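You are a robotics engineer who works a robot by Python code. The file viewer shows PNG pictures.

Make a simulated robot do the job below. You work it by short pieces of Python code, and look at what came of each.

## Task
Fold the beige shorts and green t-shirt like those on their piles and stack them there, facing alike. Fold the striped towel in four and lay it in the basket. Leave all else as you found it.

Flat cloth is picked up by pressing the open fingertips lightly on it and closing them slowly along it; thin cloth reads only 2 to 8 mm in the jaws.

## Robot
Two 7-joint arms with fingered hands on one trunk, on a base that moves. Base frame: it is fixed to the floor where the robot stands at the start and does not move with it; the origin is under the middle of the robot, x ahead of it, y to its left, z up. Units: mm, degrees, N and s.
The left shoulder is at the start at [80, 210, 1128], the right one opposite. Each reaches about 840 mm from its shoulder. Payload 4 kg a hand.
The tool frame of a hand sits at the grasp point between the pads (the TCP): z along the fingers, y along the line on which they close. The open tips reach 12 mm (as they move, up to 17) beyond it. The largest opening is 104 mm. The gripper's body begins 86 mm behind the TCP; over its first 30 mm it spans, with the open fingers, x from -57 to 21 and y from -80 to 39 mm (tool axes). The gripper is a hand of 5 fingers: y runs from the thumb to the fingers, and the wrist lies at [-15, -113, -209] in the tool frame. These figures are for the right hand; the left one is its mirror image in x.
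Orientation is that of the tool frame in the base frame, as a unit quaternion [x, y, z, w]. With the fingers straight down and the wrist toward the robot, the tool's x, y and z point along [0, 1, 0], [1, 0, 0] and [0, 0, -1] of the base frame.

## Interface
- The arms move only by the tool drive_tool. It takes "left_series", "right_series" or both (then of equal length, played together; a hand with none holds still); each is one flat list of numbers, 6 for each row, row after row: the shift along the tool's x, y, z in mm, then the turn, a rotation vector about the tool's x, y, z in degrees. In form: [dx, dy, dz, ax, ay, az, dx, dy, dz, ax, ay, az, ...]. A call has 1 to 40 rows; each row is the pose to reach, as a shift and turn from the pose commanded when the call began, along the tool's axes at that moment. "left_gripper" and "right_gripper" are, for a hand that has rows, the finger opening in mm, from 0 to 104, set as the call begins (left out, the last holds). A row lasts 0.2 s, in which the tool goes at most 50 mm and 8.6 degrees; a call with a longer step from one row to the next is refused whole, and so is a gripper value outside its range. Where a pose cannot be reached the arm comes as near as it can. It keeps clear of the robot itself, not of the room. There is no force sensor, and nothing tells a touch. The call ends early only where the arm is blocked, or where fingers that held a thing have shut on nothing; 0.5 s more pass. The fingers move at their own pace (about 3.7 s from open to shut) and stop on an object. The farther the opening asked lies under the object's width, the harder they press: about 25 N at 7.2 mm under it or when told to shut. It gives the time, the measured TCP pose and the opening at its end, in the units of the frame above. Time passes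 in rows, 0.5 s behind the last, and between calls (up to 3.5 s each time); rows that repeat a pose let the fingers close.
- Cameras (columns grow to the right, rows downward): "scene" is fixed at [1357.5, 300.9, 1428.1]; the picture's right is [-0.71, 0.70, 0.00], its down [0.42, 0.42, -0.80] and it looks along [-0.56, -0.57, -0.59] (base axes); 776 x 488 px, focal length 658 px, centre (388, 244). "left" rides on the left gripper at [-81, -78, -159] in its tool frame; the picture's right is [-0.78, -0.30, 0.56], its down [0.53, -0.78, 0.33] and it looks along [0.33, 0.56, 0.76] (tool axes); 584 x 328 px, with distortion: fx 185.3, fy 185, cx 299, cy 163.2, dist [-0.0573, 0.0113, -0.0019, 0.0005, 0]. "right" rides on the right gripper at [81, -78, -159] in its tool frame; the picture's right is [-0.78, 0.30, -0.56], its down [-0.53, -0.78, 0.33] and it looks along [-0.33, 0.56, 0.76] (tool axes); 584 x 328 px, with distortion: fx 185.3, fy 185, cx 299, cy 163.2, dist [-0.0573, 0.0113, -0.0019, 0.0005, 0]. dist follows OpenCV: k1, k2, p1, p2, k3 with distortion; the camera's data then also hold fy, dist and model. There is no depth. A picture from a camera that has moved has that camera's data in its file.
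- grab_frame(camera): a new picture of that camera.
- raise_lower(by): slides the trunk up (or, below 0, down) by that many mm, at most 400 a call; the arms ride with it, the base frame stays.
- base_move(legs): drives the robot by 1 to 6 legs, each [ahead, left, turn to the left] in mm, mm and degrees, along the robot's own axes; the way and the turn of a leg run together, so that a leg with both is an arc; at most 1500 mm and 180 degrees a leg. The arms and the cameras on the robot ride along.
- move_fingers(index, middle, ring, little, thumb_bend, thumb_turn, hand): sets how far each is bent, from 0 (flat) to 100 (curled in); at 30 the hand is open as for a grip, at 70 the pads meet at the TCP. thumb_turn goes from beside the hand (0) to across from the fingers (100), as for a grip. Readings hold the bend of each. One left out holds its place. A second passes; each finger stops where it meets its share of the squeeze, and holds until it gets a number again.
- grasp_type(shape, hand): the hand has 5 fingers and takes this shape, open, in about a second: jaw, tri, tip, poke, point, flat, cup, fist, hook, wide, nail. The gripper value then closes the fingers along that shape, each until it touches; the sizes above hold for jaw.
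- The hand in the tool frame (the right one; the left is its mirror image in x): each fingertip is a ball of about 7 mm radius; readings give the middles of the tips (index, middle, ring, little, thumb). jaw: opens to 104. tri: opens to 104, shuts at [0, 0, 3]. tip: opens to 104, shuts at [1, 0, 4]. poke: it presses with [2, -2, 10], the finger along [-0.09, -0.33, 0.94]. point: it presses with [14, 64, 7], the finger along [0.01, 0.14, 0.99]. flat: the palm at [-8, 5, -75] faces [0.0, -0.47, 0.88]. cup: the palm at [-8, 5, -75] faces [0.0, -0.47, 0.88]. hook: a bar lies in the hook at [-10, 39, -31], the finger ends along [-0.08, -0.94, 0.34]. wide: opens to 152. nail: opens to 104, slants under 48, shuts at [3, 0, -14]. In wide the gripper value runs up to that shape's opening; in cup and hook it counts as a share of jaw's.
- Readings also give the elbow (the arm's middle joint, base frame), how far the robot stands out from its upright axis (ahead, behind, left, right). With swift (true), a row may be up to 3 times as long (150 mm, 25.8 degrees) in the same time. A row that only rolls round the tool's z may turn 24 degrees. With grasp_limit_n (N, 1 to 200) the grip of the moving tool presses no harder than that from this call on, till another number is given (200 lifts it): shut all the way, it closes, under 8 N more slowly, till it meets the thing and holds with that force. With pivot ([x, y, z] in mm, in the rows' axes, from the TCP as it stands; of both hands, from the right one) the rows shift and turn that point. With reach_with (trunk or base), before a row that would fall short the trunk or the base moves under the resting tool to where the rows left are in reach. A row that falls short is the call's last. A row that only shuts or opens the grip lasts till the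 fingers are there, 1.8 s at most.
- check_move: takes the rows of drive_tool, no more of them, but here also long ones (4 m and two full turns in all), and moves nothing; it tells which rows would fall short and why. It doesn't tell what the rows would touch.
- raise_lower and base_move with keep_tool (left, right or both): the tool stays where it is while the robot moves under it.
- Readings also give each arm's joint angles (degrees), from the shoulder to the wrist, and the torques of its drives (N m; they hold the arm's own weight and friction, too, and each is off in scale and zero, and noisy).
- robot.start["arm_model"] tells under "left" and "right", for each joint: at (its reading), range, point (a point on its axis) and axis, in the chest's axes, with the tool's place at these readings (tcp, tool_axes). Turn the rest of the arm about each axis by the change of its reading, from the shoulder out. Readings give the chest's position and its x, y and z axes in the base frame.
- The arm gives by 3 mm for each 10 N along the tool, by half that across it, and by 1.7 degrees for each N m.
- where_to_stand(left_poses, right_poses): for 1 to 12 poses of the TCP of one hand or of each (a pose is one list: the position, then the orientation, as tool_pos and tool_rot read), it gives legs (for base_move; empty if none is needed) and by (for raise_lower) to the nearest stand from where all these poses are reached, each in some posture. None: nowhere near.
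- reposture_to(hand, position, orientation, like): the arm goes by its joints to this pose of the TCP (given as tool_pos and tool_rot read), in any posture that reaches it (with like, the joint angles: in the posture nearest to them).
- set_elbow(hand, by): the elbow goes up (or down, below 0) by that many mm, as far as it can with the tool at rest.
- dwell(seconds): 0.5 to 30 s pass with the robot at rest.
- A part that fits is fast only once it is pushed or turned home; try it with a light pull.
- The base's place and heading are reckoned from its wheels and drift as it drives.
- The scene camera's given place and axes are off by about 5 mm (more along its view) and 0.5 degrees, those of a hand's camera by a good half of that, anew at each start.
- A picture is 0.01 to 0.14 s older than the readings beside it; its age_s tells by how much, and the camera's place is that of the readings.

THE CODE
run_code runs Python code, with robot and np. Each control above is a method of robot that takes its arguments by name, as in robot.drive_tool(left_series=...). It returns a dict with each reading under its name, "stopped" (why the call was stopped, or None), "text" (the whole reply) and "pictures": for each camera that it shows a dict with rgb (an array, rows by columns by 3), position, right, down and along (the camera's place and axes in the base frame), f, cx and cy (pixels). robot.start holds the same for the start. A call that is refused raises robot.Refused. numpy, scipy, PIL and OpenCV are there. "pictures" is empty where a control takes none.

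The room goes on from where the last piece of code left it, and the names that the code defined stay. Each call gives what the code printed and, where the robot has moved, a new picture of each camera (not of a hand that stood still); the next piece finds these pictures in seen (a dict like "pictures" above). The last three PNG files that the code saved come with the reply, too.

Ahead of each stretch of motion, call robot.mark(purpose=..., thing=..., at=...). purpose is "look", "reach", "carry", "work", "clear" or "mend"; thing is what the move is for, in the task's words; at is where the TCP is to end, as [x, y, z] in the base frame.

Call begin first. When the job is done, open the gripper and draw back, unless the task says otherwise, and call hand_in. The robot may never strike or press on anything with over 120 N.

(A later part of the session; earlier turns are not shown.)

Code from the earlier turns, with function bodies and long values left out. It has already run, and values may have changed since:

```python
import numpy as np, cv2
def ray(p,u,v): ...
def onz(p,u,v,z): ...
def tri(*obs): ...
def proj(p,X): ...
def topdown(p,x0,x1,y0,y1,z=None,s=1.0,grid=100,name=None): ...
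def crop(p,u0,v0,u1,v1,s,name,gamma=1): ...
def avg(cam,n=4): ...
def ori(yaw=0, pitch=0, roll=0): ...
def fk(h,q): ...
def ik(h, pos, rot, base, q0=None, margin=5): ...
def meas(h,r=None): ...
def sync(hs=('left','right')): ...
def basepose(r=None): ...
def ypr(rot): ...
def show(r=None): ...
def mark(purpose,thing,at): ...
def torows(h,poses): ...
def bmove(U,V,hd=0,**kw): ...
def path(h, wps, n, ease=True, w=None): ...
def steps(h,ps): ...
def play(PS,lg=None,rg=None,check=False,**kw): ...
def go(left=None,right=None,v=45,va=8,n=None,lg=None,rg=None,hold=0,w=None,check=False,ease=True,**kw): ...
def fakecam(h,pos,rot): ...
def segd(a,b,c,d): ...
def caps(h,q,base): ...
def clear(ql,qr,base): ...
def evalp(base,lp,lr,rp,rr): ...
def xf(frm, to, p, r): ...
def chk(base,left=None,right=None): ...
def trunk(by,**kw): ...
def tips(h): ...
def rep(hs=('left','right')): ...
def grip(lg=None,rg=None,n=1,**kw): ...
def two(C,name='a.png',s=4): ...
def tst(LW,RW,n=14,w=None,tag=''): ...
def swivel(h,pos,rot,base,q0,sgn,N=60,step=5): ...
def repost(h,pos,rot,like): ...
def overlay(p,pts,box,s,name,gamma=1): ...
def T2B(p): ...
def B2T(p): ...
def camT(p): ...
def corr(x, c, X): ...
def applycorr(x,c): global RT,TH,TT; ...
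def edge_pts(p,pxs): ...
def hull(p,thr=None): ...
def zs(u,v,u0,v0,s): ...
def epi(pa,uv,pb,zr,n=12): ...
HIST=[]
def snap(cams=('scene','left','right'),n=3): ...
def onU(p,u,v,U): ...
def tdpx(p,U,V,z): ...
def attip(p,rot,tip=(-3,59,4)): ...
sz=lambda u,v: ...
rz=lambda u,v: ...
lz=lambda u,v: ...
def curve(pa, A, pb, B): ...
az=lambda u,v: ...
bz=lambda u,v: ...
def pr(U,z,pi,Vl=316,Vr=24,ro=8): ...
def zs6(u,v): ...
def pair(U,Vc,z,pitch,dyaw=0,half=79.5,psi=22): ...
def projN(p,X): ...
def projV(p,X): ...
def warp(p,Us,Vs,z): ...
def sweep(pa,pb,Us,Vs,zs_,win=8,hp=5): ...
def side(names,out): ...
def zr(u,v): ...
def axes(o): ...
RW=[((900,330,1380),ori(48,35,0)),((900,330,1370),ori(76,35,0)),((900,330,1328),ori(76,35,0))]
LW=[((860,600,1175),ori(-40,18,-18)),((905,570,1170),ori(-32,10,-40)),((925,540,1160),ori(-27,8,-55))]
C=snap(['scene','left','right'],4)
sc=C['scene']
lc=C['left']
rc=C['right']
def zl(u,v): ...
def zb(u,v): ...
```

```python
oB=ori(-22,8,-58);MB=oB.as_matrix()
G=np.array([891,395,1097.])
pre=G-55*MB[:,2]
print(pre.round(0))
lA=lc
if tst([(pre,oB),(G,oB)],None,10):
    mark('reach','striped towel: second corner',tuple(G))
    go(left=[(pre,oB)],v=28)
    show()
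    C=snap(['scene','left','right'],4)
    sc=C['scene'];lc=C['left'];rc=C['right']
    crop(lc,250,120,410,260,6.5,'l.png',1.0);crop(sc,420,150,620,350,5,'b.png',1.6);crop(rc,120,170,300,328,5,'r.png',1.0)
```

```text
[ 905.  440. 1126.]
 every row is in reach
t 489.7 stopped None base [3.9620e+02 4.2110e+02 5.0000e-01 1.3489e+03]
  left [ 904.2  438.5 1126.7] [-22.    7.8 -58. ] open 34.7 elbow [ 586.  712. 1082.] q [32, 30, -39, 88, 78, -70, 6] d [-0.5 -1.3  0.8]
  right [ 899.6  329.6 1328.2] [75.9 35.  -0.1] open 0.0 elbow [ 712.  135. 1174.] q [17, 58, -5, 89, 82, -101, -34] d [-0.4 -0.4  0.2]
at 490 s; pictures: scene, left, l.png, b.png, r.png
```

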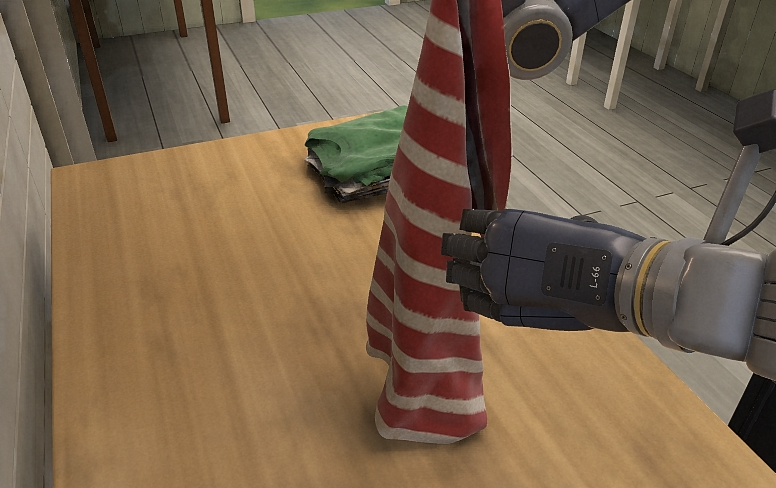

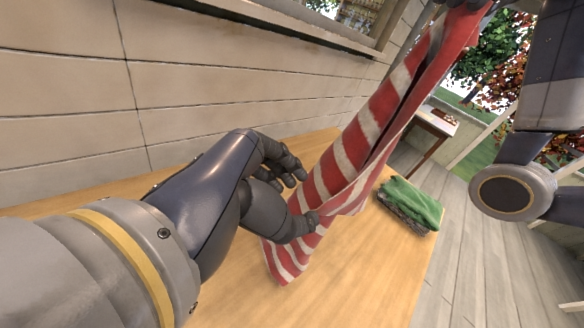

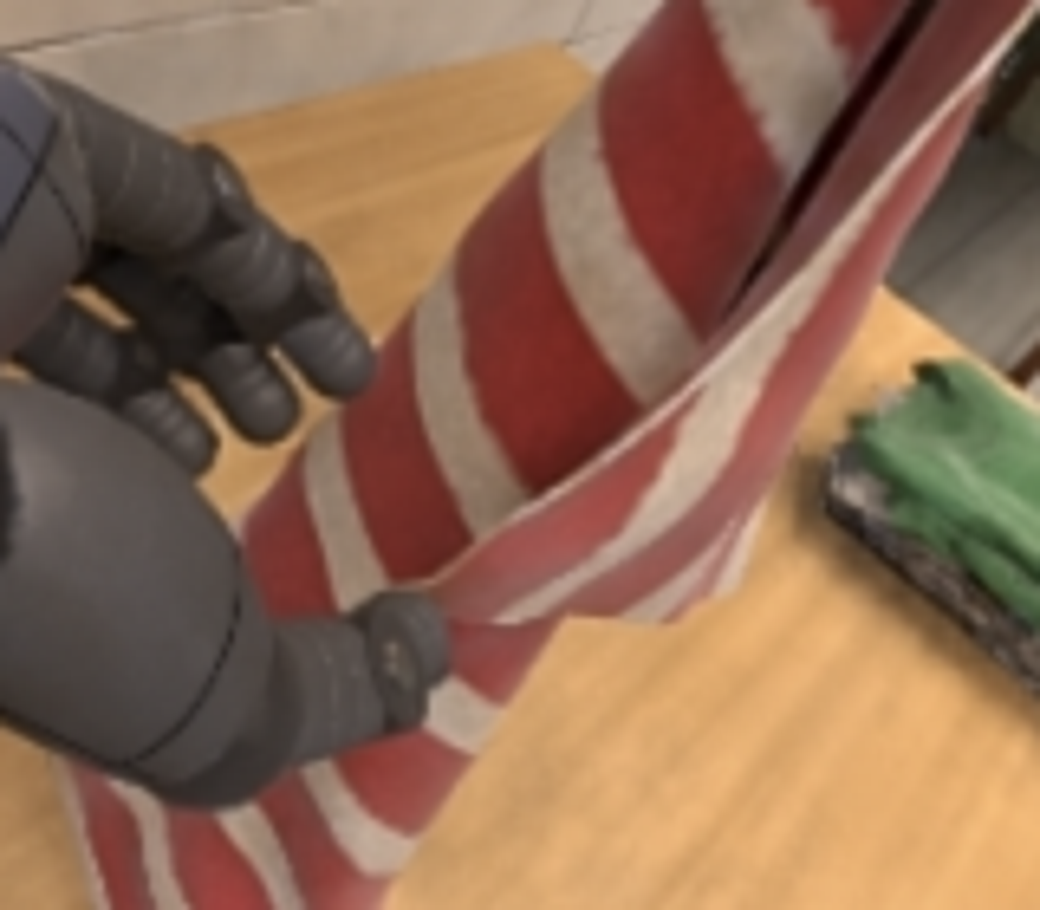

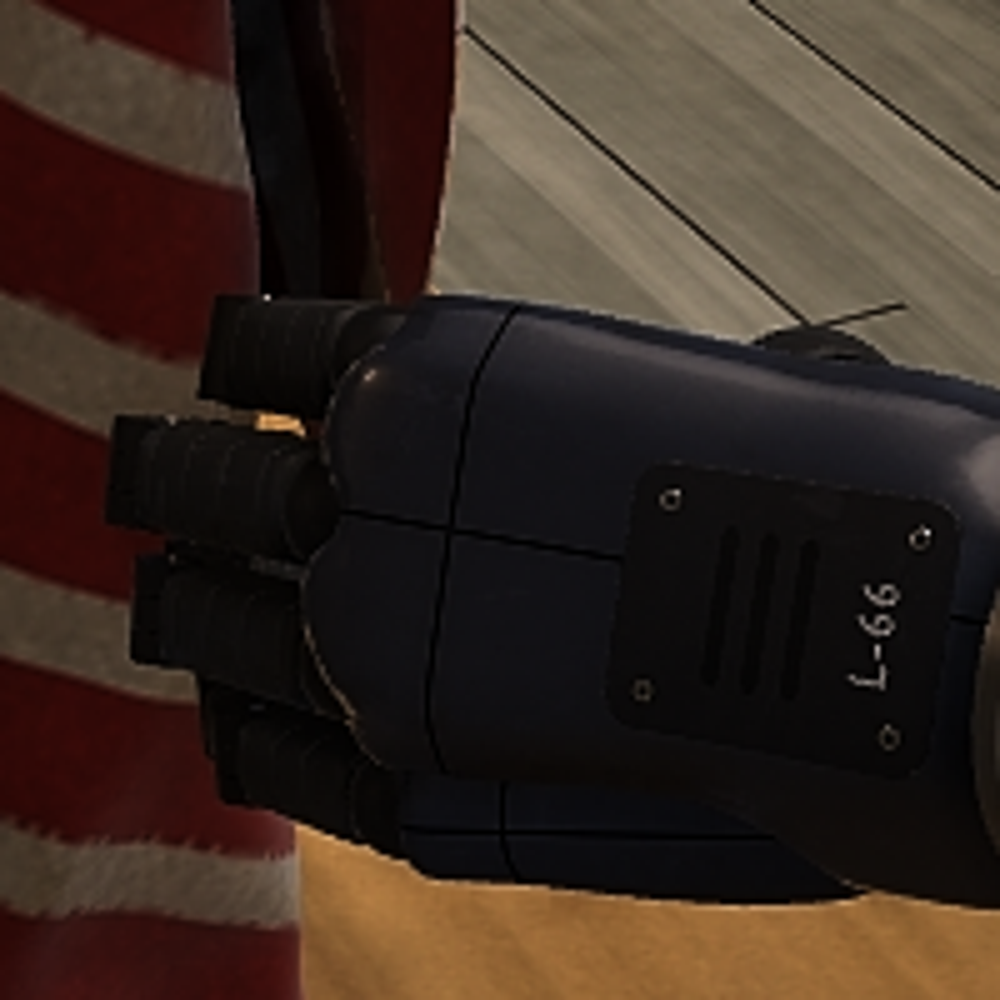

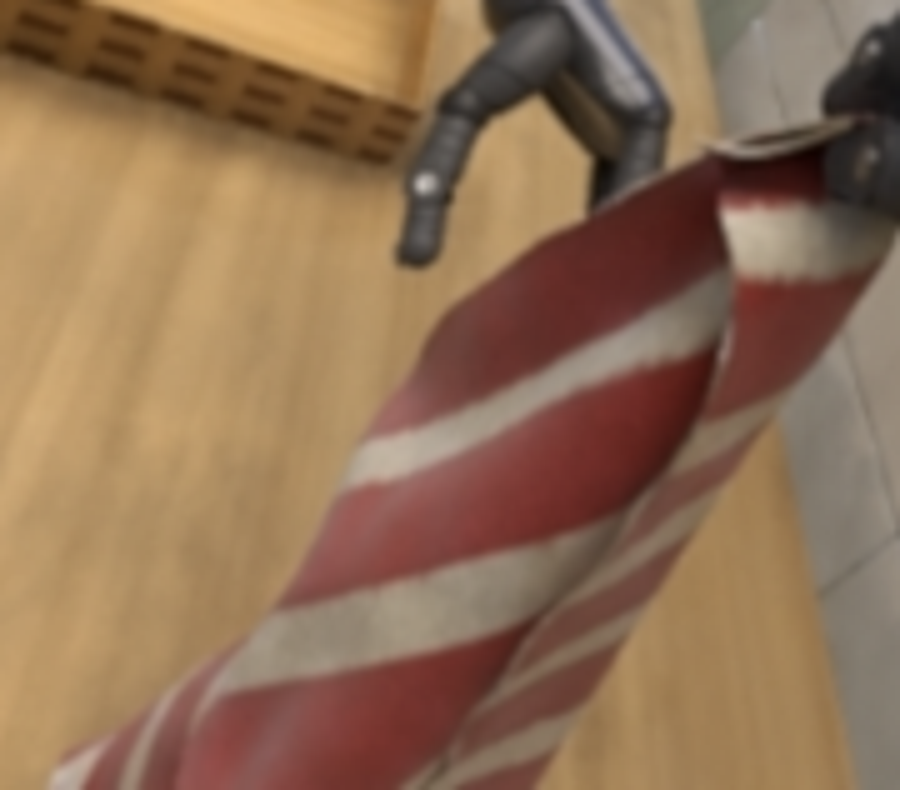

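```python
for nm,a,b in [('tip',(347.8,198),(308.8,209.6)),('kink',(353.8,196.3),(316.8,209.1)),('s1',(357.7,201),(325.8,215.1)),('s2',(370.4,199.8),(345.3,214.7)),('edge up',(379.2,178.6),(356.8,179.7))]:
    X,e=tri((lA,*a),(lc,*b));print(nm,X.round(0),np.round(e,1),'tool',(MB.T@(X-G)).round(0))
print('pred tip',proj(lc,np.array([899.5,409.3,1089.1])))
```

```text
tip [ 900.  411. 1088.] [0.1 0.1] tool [ 18.   1. -10.]
kink [ 894.  405. 1094.] [0.6 0.6] tool [ 8. -2. -7.]
s1 [ 886.  380. 1070.] [0.1 0.1] tool [14. -3. 28.]
s2 [ 870.  343. 1063.] [0. 0.] tool [-1. -5. 65.]
edge up [ 882.  368. 1134.] [5. 5.] tool [-46.   7.   5.]
pred tip (array(310.2623058), array(208.92289568))
at 490 s; pictures: none, as the robot has not moved
```

```python
G2=G+MB@np.array([0.5,-1,8.])
mark('reach','striped towel: pinch its second corner',tuple(G2))
go(left=[(G2,oB)],v=16)
C0=snap(['left'],2)
grip(0,None,n=2)
show()
C=snap(['scene','left','right'],3)
crop(C0['left'],250,120,410,260,5,'a.png',1.0);crop(C['left'],250,120,410,260,5,'l.png',1.0)
```

```text
t 493.6 stopped None base [3.9620e+02 4.2110e+02 5.0000e-01 1.3489e+03]
  left [ 888.   387.8 1093.3] [-22.    7.8 -58. ] open 0.0 elbow [ 569.  691. 1070.] q [27, 25, -42, 89, 73, -63, 5] d [-0.3 -1.3  1.1]
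  right [ 899.6  329.4 1328.2] [75.9 35.  -0.1] open 0.0 elbow [ 712.  135. 1174.] q [17, 58, -5, 89, 82, -101, -34] d [-0.4 -0.6  0.2]
at 495 s; pictures: scene, left, a.png, l.png
```

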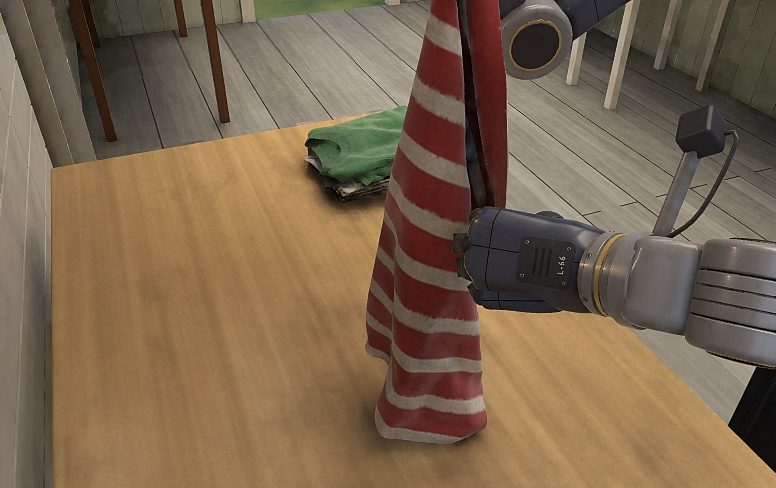

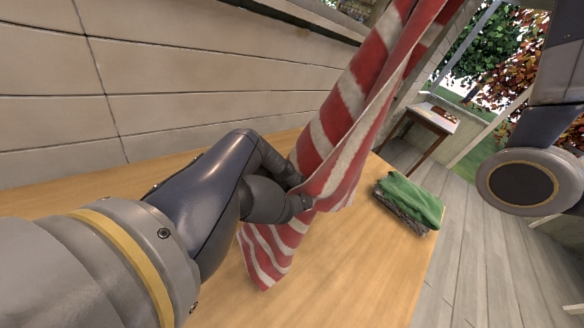

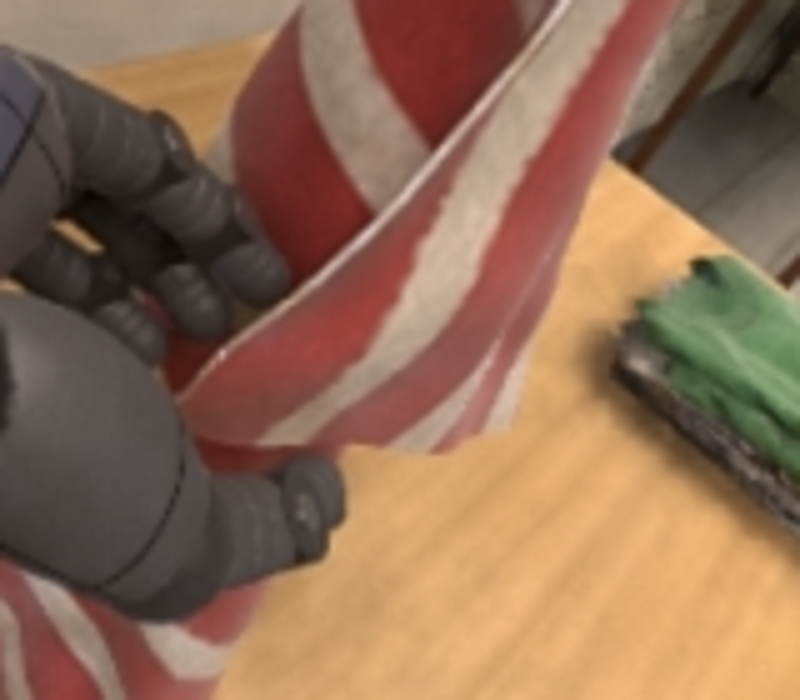

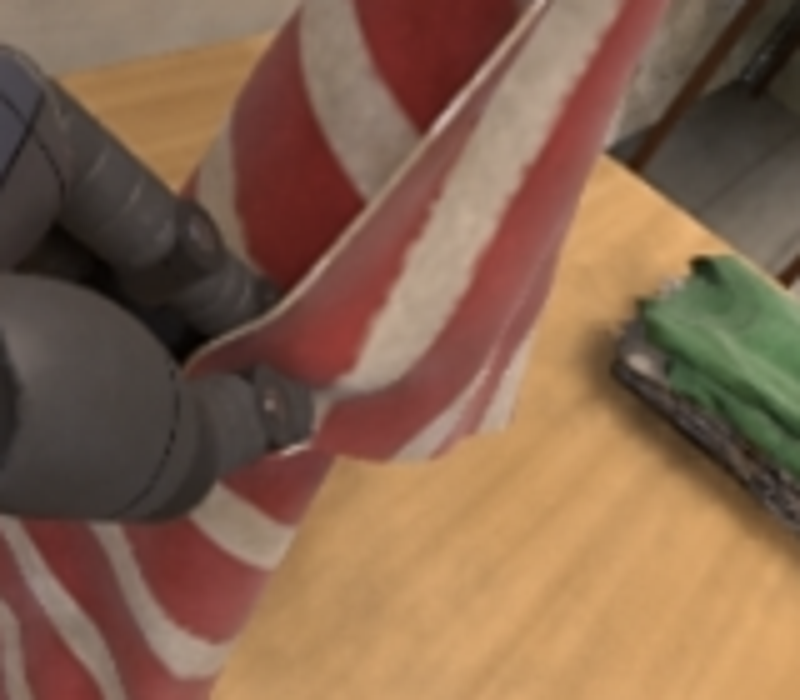

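```python
LW=[((895,460,1160),ori(-18,14,-45)),((900,500,1250),ori(-12,24,-25)),((900,505,1330),ori(-8,32,-8))]
RW=[((900,305,1330),ori(58,32,8)),((900,280,1332),ori(35,30,20)),((900,270,1330),ori(15,26,32))]
if tst(LW,RW,14):
    mark('work','striped towel: spread it between the hands',(900,505,1330))
    go(left=LW,right=RW,v=26,va=6)
    robot.dwell(seconds=1.0)
    show()
    C=snap(['scene','left','right'],3)
    crop(C['left'],150,0,584,328,2.6,'l.png',1.0);crop(C['right'],0,0,434,328,2.6,'r.png',1.0)
```

```text
every row is in reach
t 498.1 stopped None base [3.9610e+02 4.2100e+02 5.0000e-01 1.3491e+03]
  left [ 899.   503.6 1331.2] [-8.3 31.9 -7.8] open 0.0 elbow [ 706.  760. 1208.] q [27, 65, -42, 124, 29, -96, 42] d [-1.  -1.4  1.2]
  right [ 899.   269.6 1330.7] [14.9 26.2 32. ] open 0.0 elbow [ 680.  122. 1143.] q [23, 51, -3, 111, 59, -99, 15] d [-1.  -0.4  0.7]
at 500 s; pictures: scene, right, left, l.png, r.png
```

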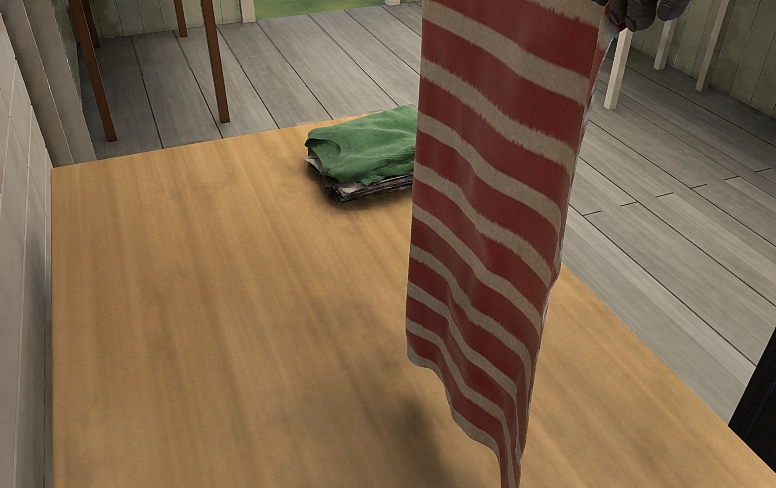

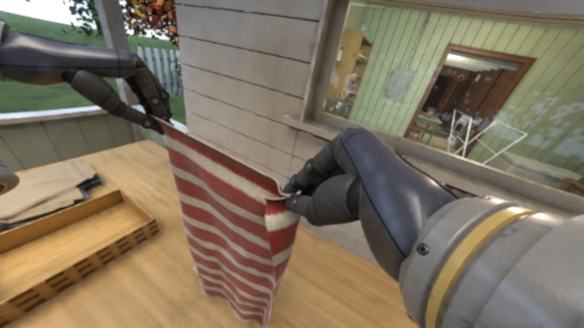

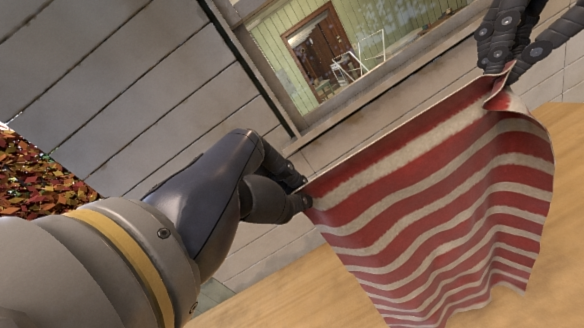

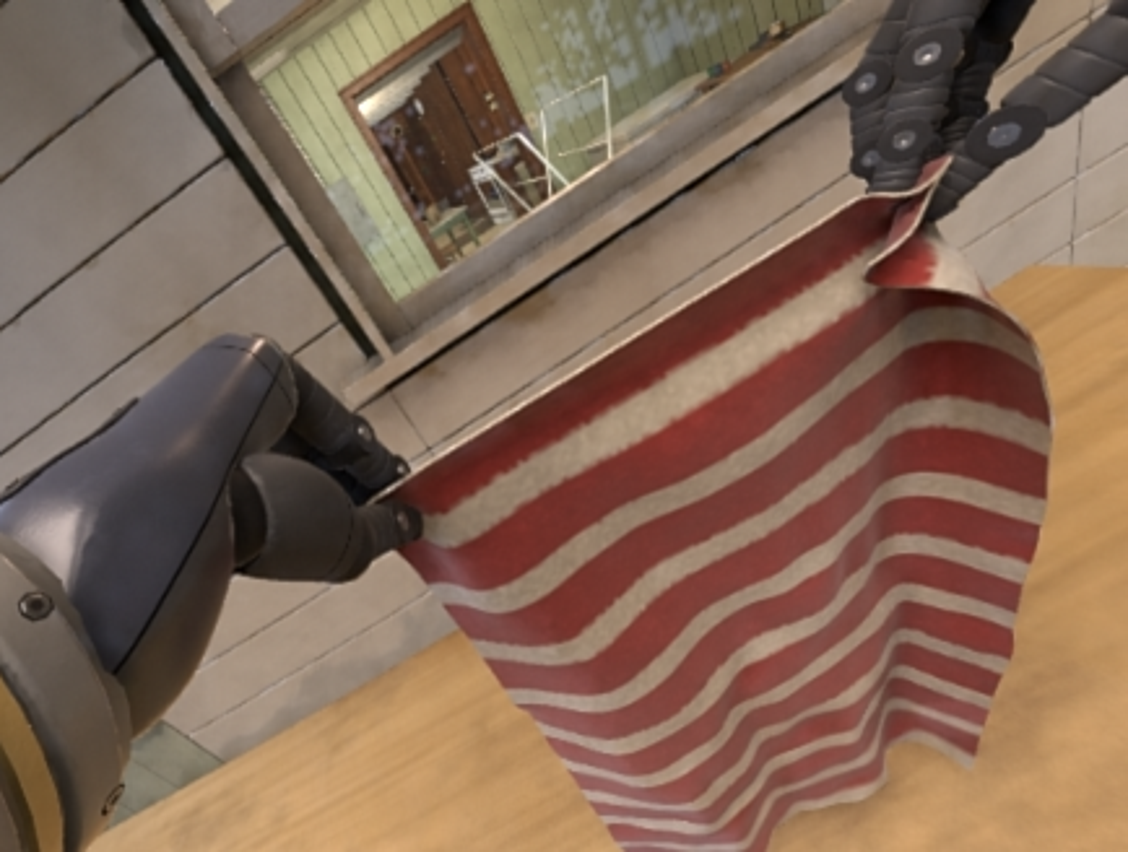

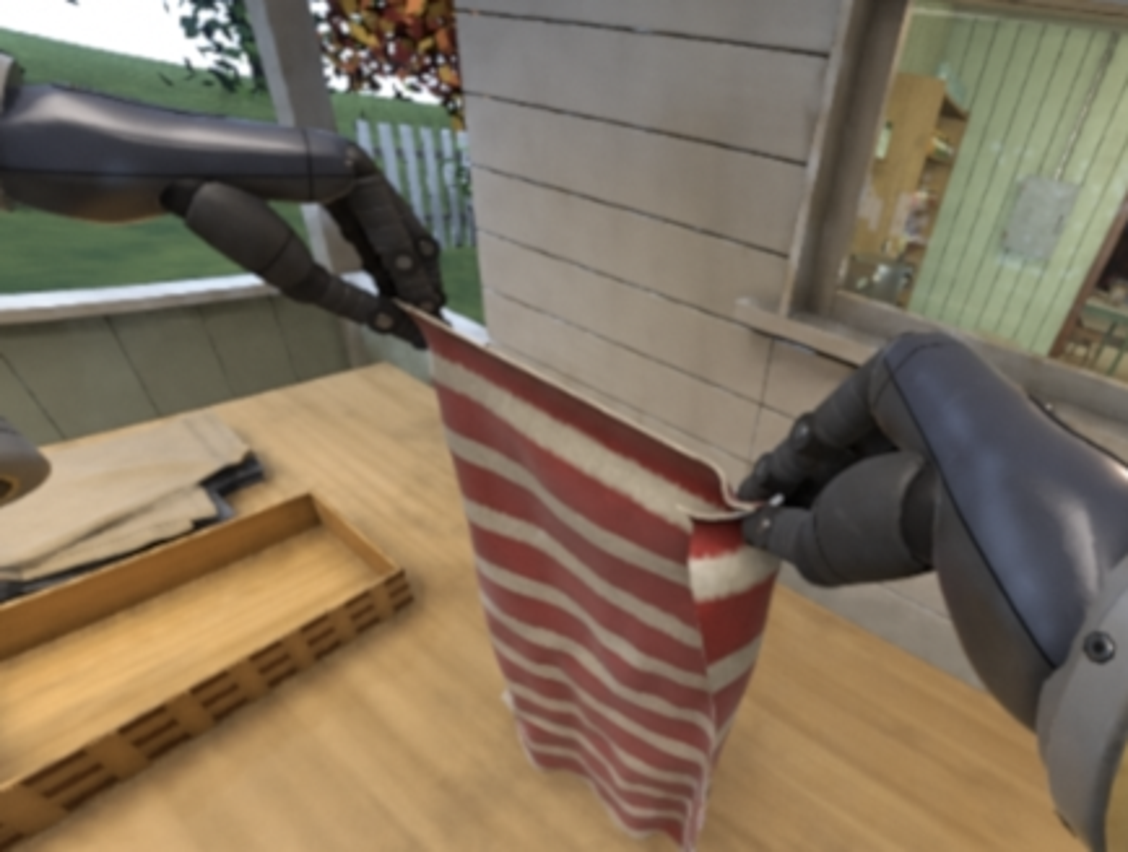

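```python
RW=[((900,296,1234),ori(16,20,45)),((900,352,1158),ori(18,12,55)),((900,405,1122),ori(20,8,58))]
if tst(None,RW,12):
    mark('mend','striped towel: first corner is doubled in the pinch, take it anew',(900,405,1122))
    go(right=RW,v=28,va=6)
    grip(None,36,n=2)
    oA=ori(20,8,58)
    go(right=[((905,325,1125),oA)],v=25)
    robot.dwell(seconds=1.5)
    show()
```

```text
every row is in reach
t 506.7 stopped None base [3.9620e+02 4.2110e+02 5.0000e-01 1.3491e+03]
  left [ 899.8  503.6 1330.7] [-8.2 32.1 -7.8] open 0.0 elbow [ 706.  760. 1207.] q [27, 65, -42, 124, 28, -95, 42] d [-0.2 -1.4  0.7]
  right [ 904.6  324.6 1125.4] [20.   8.2 57.9] open 35.3 elbow [ 587.  174. 1071.] q [17, 26, -2, 87, 69, -89, -2] d [-0.4 -0.4  0.4]
at 509 s; pictures: scene, right
```

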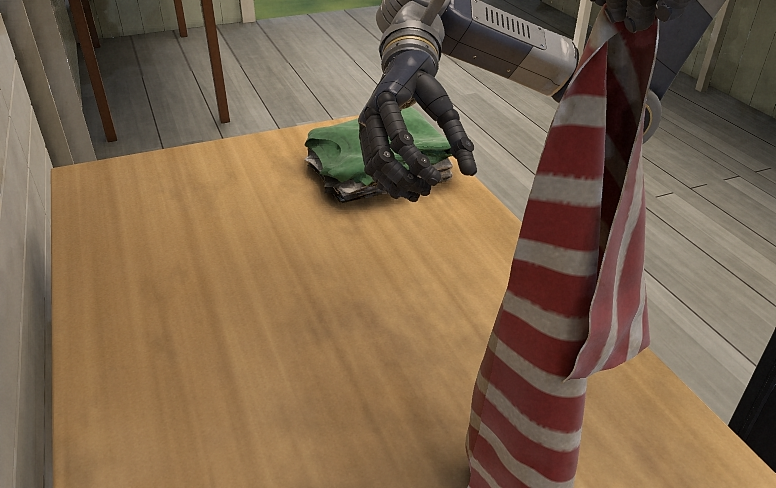

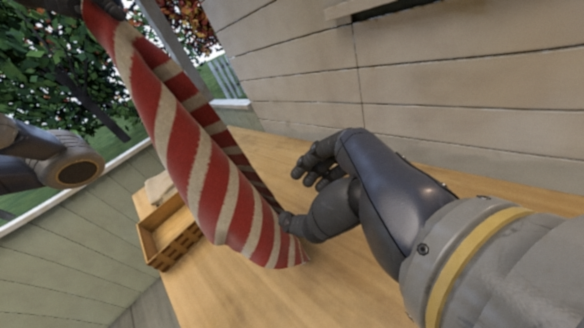

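```python
C=snap(['scene','left','right'],4)
sc=C['scene'];lc=C['left'];rc=C['right']
crop(sc,330,0,776,488,2.2,'b.png',1.3);crop(lc,250,60,584,328,3.2,'l.png',1.1);crop(rc,60,0,380,328,3.2,'r.png',1.1)
```

```text
at 512 s; pictures: b.png, l.png, r.png
```

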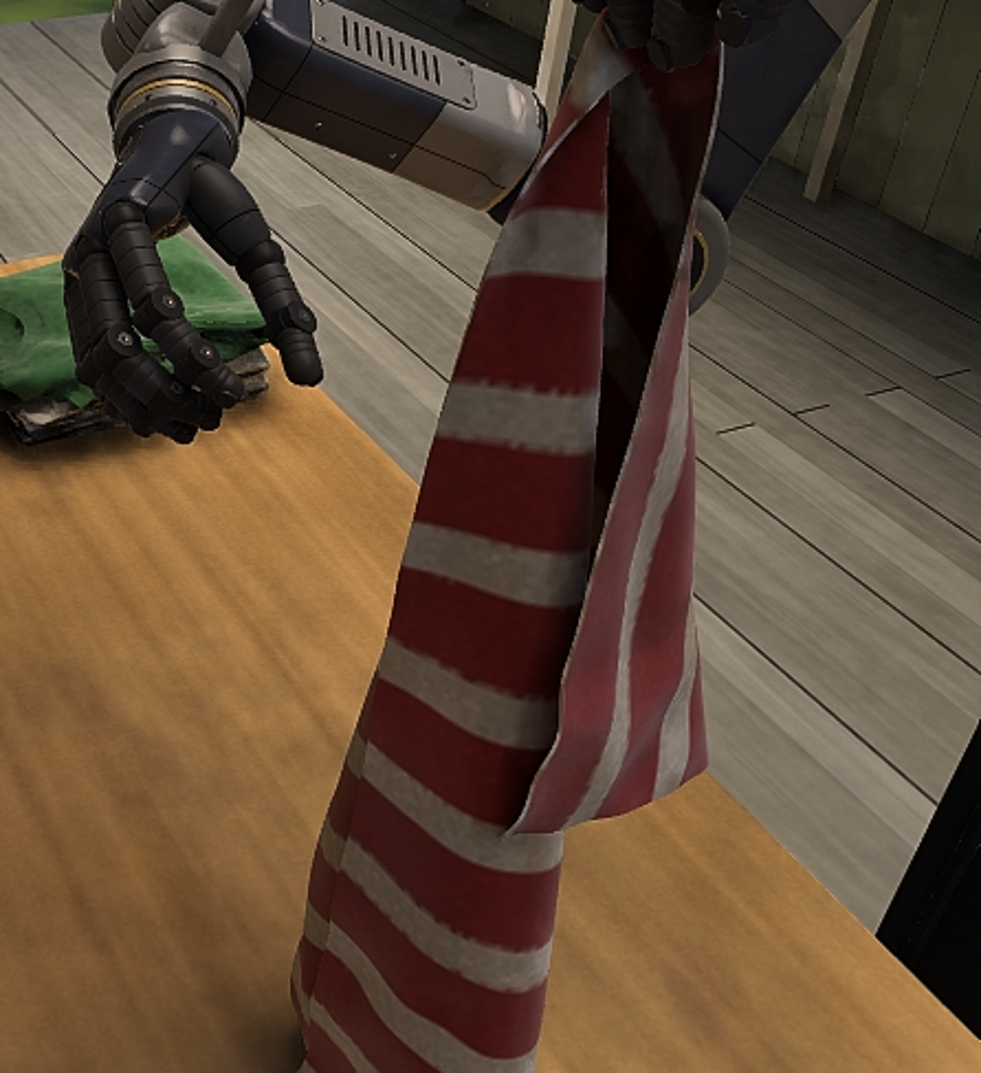

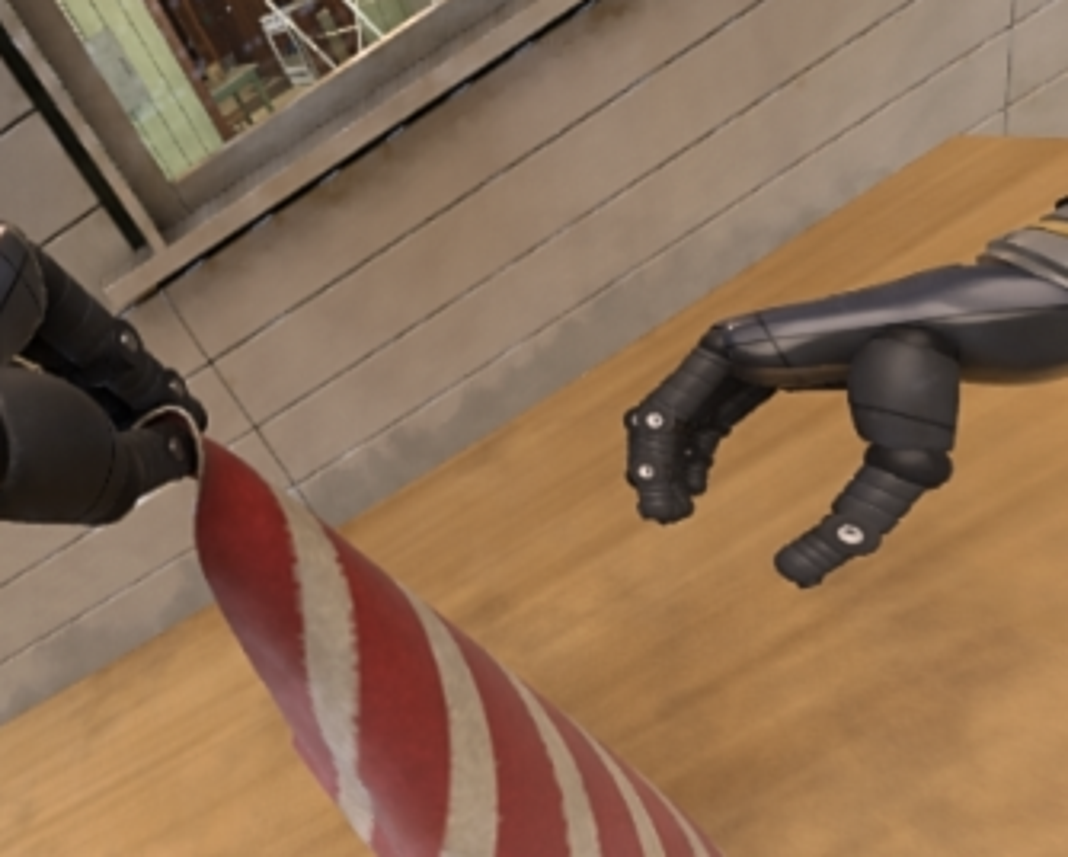

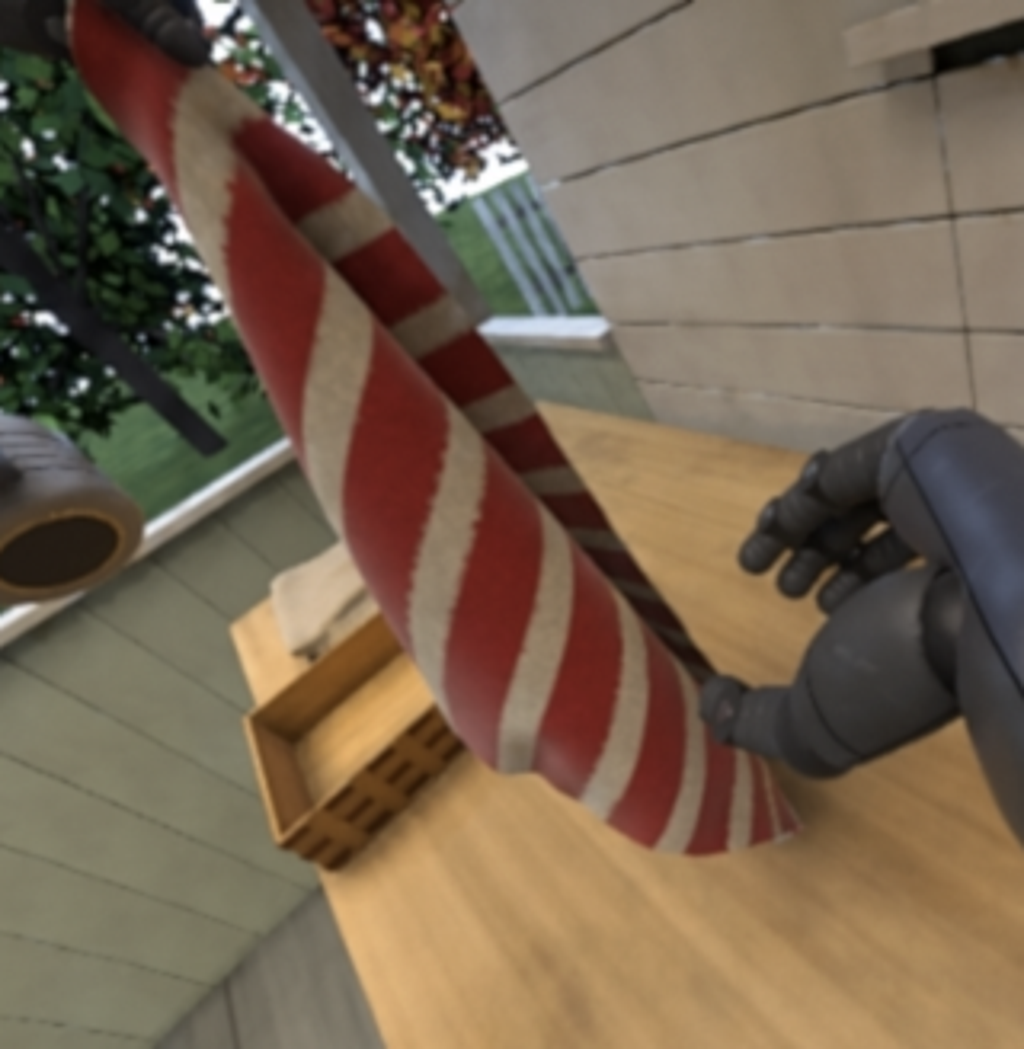

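```python
Bp=np.array([899.8,503.6,1330.7])
for z in range(1000,1100,10):
    X=onz(sc,562,379,z);print(z,X.round(0),round(np.linalg.norm(X-Bp)),np.round(proj(rc,X)),np.round(proj(lc,X)))
print(tri((sc,652,349),(rc,216,238)))
am=robot.start['arm_model']
print([ (j['range']) for j in (am['right']['joints'] if isinstance(am['right'],dict) and 'joints' in am['right'] else [])] or am['right'])
```

```text
1000 [ 863.  487. 1000.] 333 [245. 223.] [421. 339.]
1010 [ 869.  494. 1010.] 322 [244. 216.] [413. 334.]
1020 [ 876.  501. 1020.] 312 [242. 209.] [405. 329.]
1030 [ 883.  508. 1030.] 301 [240. 202.] [397. 325.]
1040 [ 889.  515. 1040.] 291 [238. 195.] [389. 320.]
1050 [ 896.  522. 1050.] 281 [236. 189.] [381. 315.]
1060 [ 903.  529. 1060.] 272 [235. 182.] [374. 311.]
1070 [ 909.  535. 1070.] 263 [233. 175.] [366. 306.]
1080 [ 916.  542. 1080.] 254 [231. 169.] [359. 301.]
1090 [ 923.  549. 1090.] 246 [230. 162.] [351. 297.]
(array([ 799.95358906,  502.64034468, 1020.95178615]), [11.242149587141869, 11.242149587141993])
{'at': [-61.72, 55.11, 68.97, 125.35, -40.67, -97.96, -39.52], 'range': [[-107.0, 107.0], [-66.0, 124.0], [-147.0, 147.0], [2.0, 147.0], [-164.0, 164.0], [-115.0, 115.0], [-172.0, 172.0]], 'point': [[77.0, -211.2, 70.1], [77.2, -211.2, 0.1], [112.3, -146.1, -51.2], [175.8, 11.0, -176.9], [209.1, -58.5, -116.2], [315.9, -187.3, 0.4], [358.4, -187.1, -55.2]], 'axis': [[0.0025, 0.001, -1.0], [0.8807, -0.4737, 0.0017], [0.39, 0.723, -0.5702], [0.065, -0.6393, -0.7662], [0.5236, -0.6318, 0.5716], [-0.5044, -0.7705, -0.3897], [0.6075, 0.004, -0.7943]], 'slides': [False, False, False, False, False, False, False], 'tcp': [430.9, -171.3, -207.9], 'tool_axes': [[-0.0014, 1.0, 0.004], [1.0, 0.0014, 0.0072], [0.0072, 0.004, -1.0]]}
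at 512 s; pictures: none, as the robot has not moved
```

```python
for base in [(396,421,0,1419)]:
    for (V,yaw,pitch,roll) in [(560,0,20,45),(560,0,15,70),(560,15,15,70),(580,0,10,90),(600,20,10,90),(600,30,20,70)]:
        print(V,yaw,pitch,roll,end=' ')
        chk(base,left=[((900,505,1400),ori(-8,32,-8)),((900,(V+505)/2,1400),ori(yaw/2,(pitch+32)/2,roll/2)),((900,V,1400),ori(yaw,pitch,roll))])
        print(ik('left',np.array((900,V,1400.)),ori(yaw,pitch,roll),base))
```

```text
560 0 20 45 (396, 421, 0, 1419) | every row is in reach
(array([  18.07401335,  119.        ,  -93.22775894,  102.53345143,
         53.49023816, -110.        ,   64.18728022]), 13.792700081235045, array([ 715.48569216,  729.87009448, 1566.60113513]))
560 0 15 70 (396, 421, 0, 1419) | every row is in reach
(array([ -22.6955837 ,   53.36692017,  -26.99235213,   90.08984281,
        -70.37282111, -110.        ,  -22.55986109]), 0.008594811574944747, array([ 689.36499605,  549.60918659, 1226.69391659]))
560 15 15 70 (396, 421, 0, 1419) | every row is in reach
(array([ -16.99032573,  119.        , -142.        ,   66.019053  ,
         74.29902204, -110.        ,   53.32426199]), 53.800187520175925, array([ 719.92756107,  567.04266804, 1579.25382017]))
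580 0 10 90 (396, 421, 0, 1419) | every row is in reach
(array([ -11.99815326,   50.79111814,  -42.17333825,   87.26345476,
        -73.12109186, -110.        ,  -30.28568594]), 0.007712688048257719, array([ 694.6011531 ,  596.77410106, 1218.92665625]))
600 20 10 90 (396, 421, 0, 1419) | every row is in reach
(array([ -10.31424327,  119.        , -142.        ,   70.78173468,
         69.33786442, -110.        ,   39.65459253]), 70.3768631012239, array([ 725.53716309,  596.20043052, 1579.29700194]))
600 30 20 70 (396, 421, 0, 1419) | every row is in reach
(array([ -10.43865996,  119.        , -142.        ,   63.91380456,
         76.19772084, -110.        ,   56.66723975]), 72.64233679608914, array([ 725.46380166,  595.65164485, 1579.29626975]))
at 512 s; pictures: scene
```

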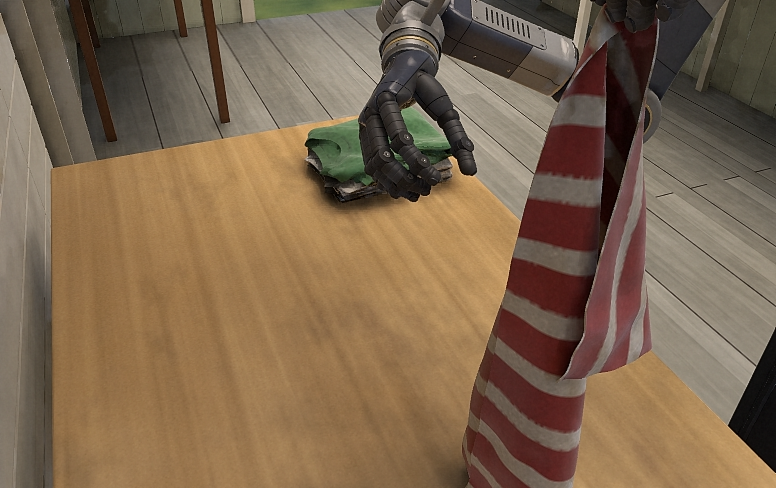

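```python
mark('mend','striped towel: unwind the hanging corner towards the right hand',(900,540,1400))
trunk(70)
LW=[((900,520,1400),ori(-4,22,30)),((900,540,1400),ori(0,10,75))]
if tst(LW,None,16):
    go(left=LW,v=25,va=6)
    robot.dwell(seconds=1.0)
show()
C=snap(['scene','left','right'],3)
sc=C['scene'];lc=C['left'];rc=C['right']
crop(sc,330,0,776,488,2.2,'b.png',1.3);crop(lc,150,0,584,328,2.6,'l.png',1.1);crop(rc,0,0,380,328,3,'r.png',1.1)
```

```text
every row is in reach
t 521.5 stopped None base [3.9620e+02 4.2110e+02 5.0000e-01 1.4182e+03]
  left [ 899.6  539.5 1400.6] [ 0.   9.8 74.8] open 0.0 elbow [ 613.  449. 1219.] q [-52, 52, 11, 86, -96, -92, -30] d [-0.4 -0.5  0.6]
  right [ 904.3  323.5 1195.1] [20.   8.1 57.8] open 35.3 elbow [ 587.  171. 1140.] q [18, 26, -4, 88, 70, -89, -2] d [ 0.3 -1.3  0.4]
at 523 s; pictures: scene, right, left, b.png, l.png, r.png
```

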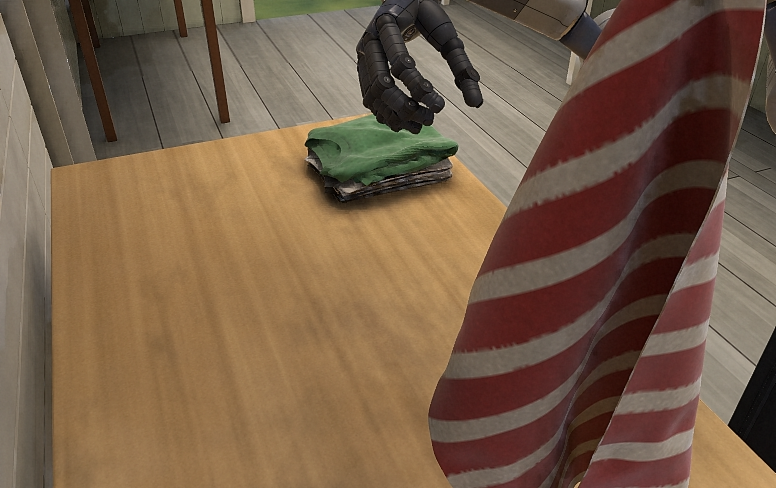

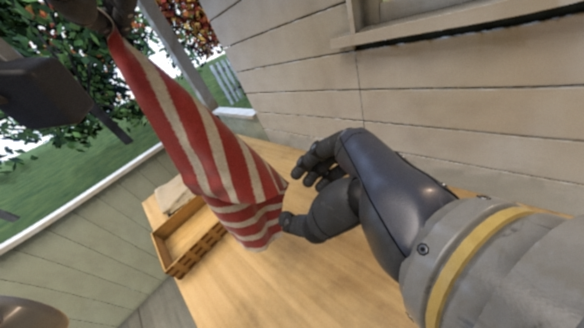

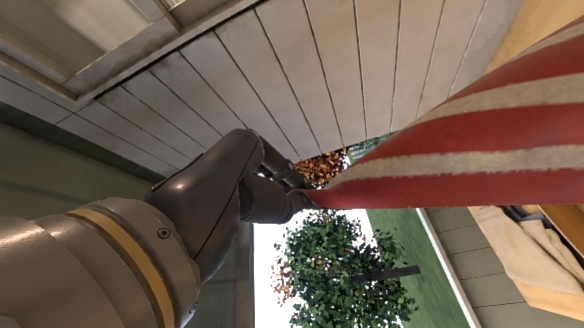

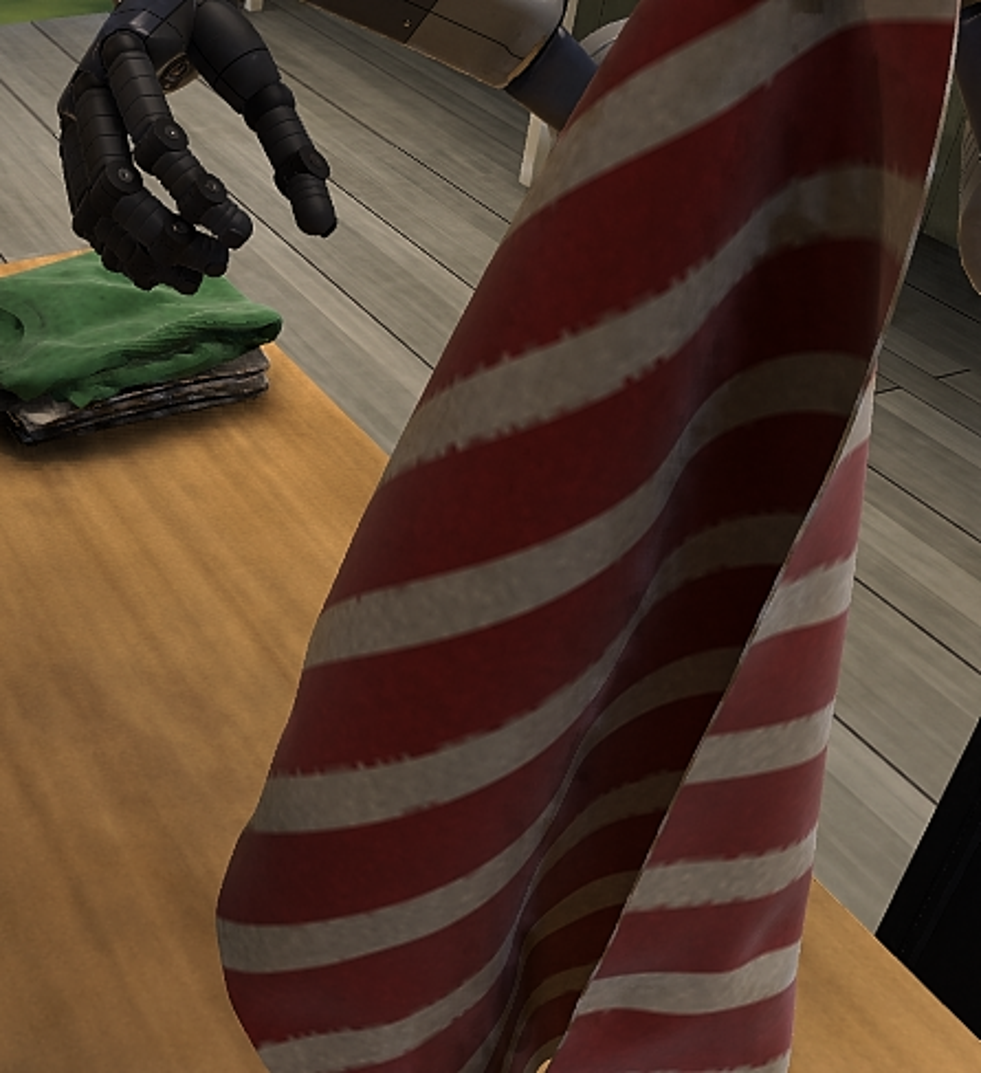

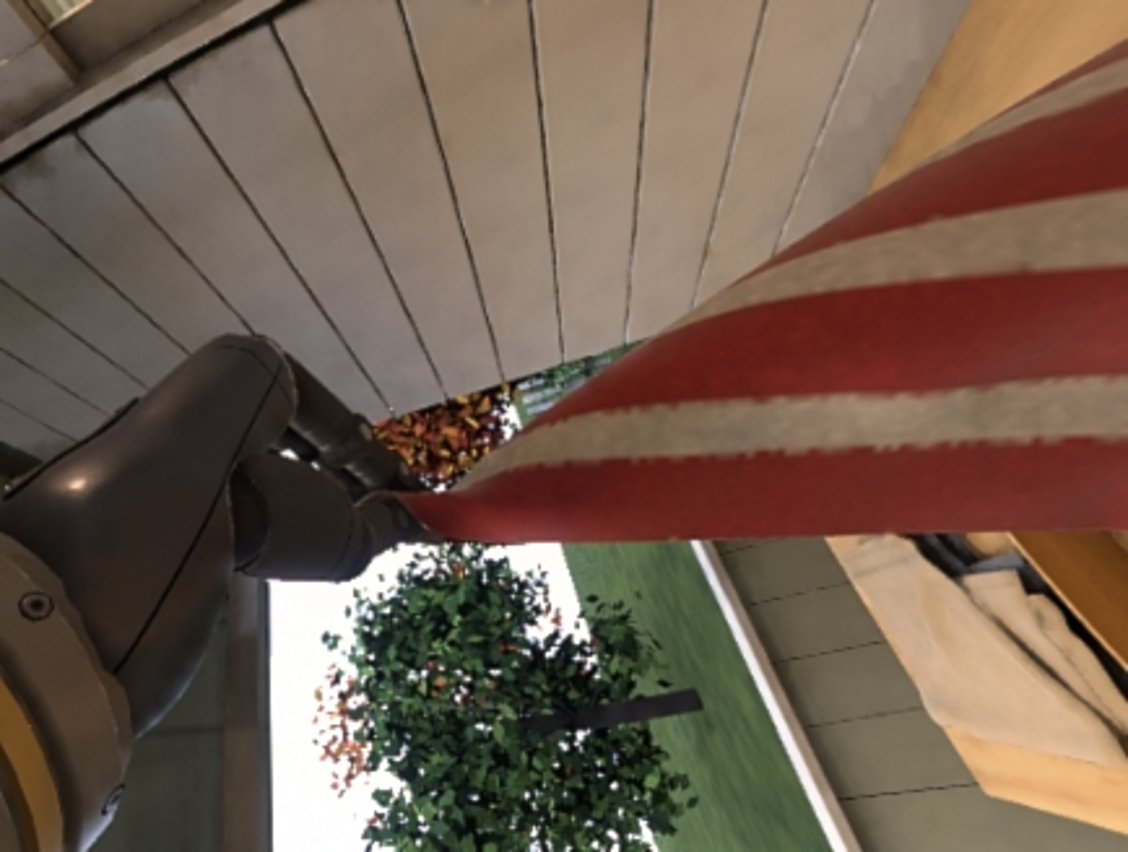

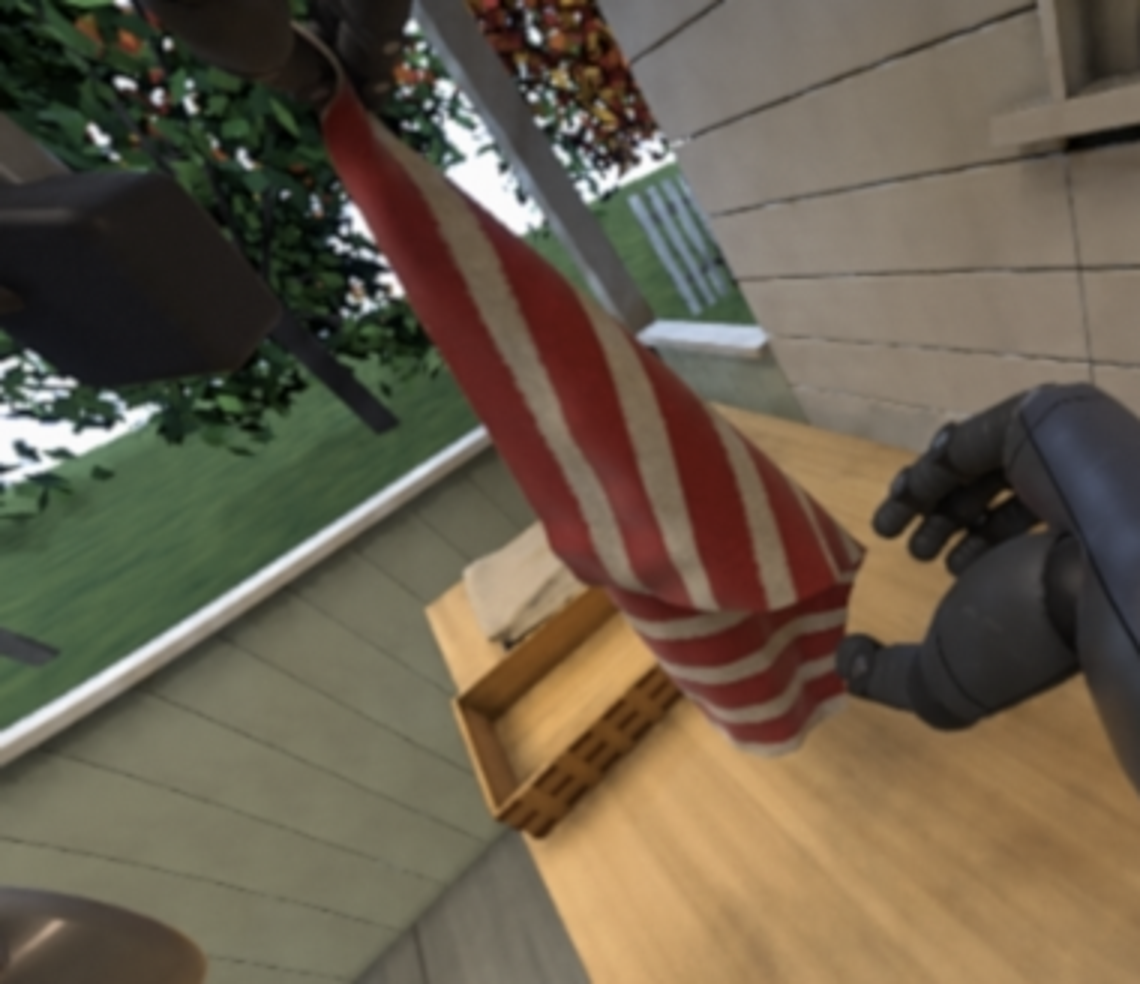

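```python
C=snap(['scene','left','right'],4)
sc=C['scene'];lc=C['left'];rc=C['right']
crop(rc,150,130,310,260,7,'r.png',1.1)
Bp=np.array([899.6,539.5,1400.6])
for uv in [(186,187),(196,195),(212,197),(236,203),(257,203),(288,184)]:
    o=np.array(rc['position']);d=onz(rc,*uv,1000)-o;d/=np.linalg.norm(d)
    for L in (295,310,330):
        b=d@(o-Bp);c=(o-Bp)@(o-Bp)-L*L;disc=b*b-c
        if disc>0: print(uv,L,(o+d*(-b+np.sqrt(disc))).round(0),(o+d*(-b-np.sqrt(disc))).round(0))
rA=rc
```

```text
(186, 187) 295 [ 831.  641. 1132.] [ 841.  266. 1307.]
(186, 187) 310 [ 831.  660. 1123.] [ 842.  247. 1316.]
(186, 187) 330 [ 830.  684. 1112.] [ 842.  223. 1327.]
(196, 195) 295 [ 835.  604. 1120.] [ 842.  268. 1302.]
(196, 195) 310 [ 835.  624. 1110.] [ 842.  248. 1312.]
(196, 195) 330 [ 834.  649. 1096.] [ 843.  223. 1325.]
(212, 197) 295 [ 854.  571. 1111.] [ 845.  269. 1296.]
(212, 197) 310 [ 855.  591. 1098.] [ 844.  249. 1308.]
(212, 197) 330 [ 856.  617. 1083.] [ 844.  223. 1324.]
(236, 203) 295 [ 875.  501. 1109.] [ 851.  274. 1283.]
(236, 203) 310 [ 878.  524. 1092.] [ 848.  251. 1300.]
(236, 203) 330 [ 881.  550. 1071.] [ 845.  224. 1320.]
(257, 203) 295 [ 895.  445. 1121.] [ 859.  278. 1269.]
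(257, 203) 310 [ 900.  470. 1098.] [ 854.  253. 1292.]
(257, 203) 330 [ 906.  499. 1073.] [ 847.  224. 1318.]
(288, 184) 295 [ 940.  398. 1145.] [ 881.  281. 1260.]
(288, 184) 310 [ 954.  426. 1117.] [ 867.  252. 1288.]
(288, 184) 330 [ 969.  455. 1089.] [ 853.  224. 1316.]
at 523 s; pictures: r.png
```

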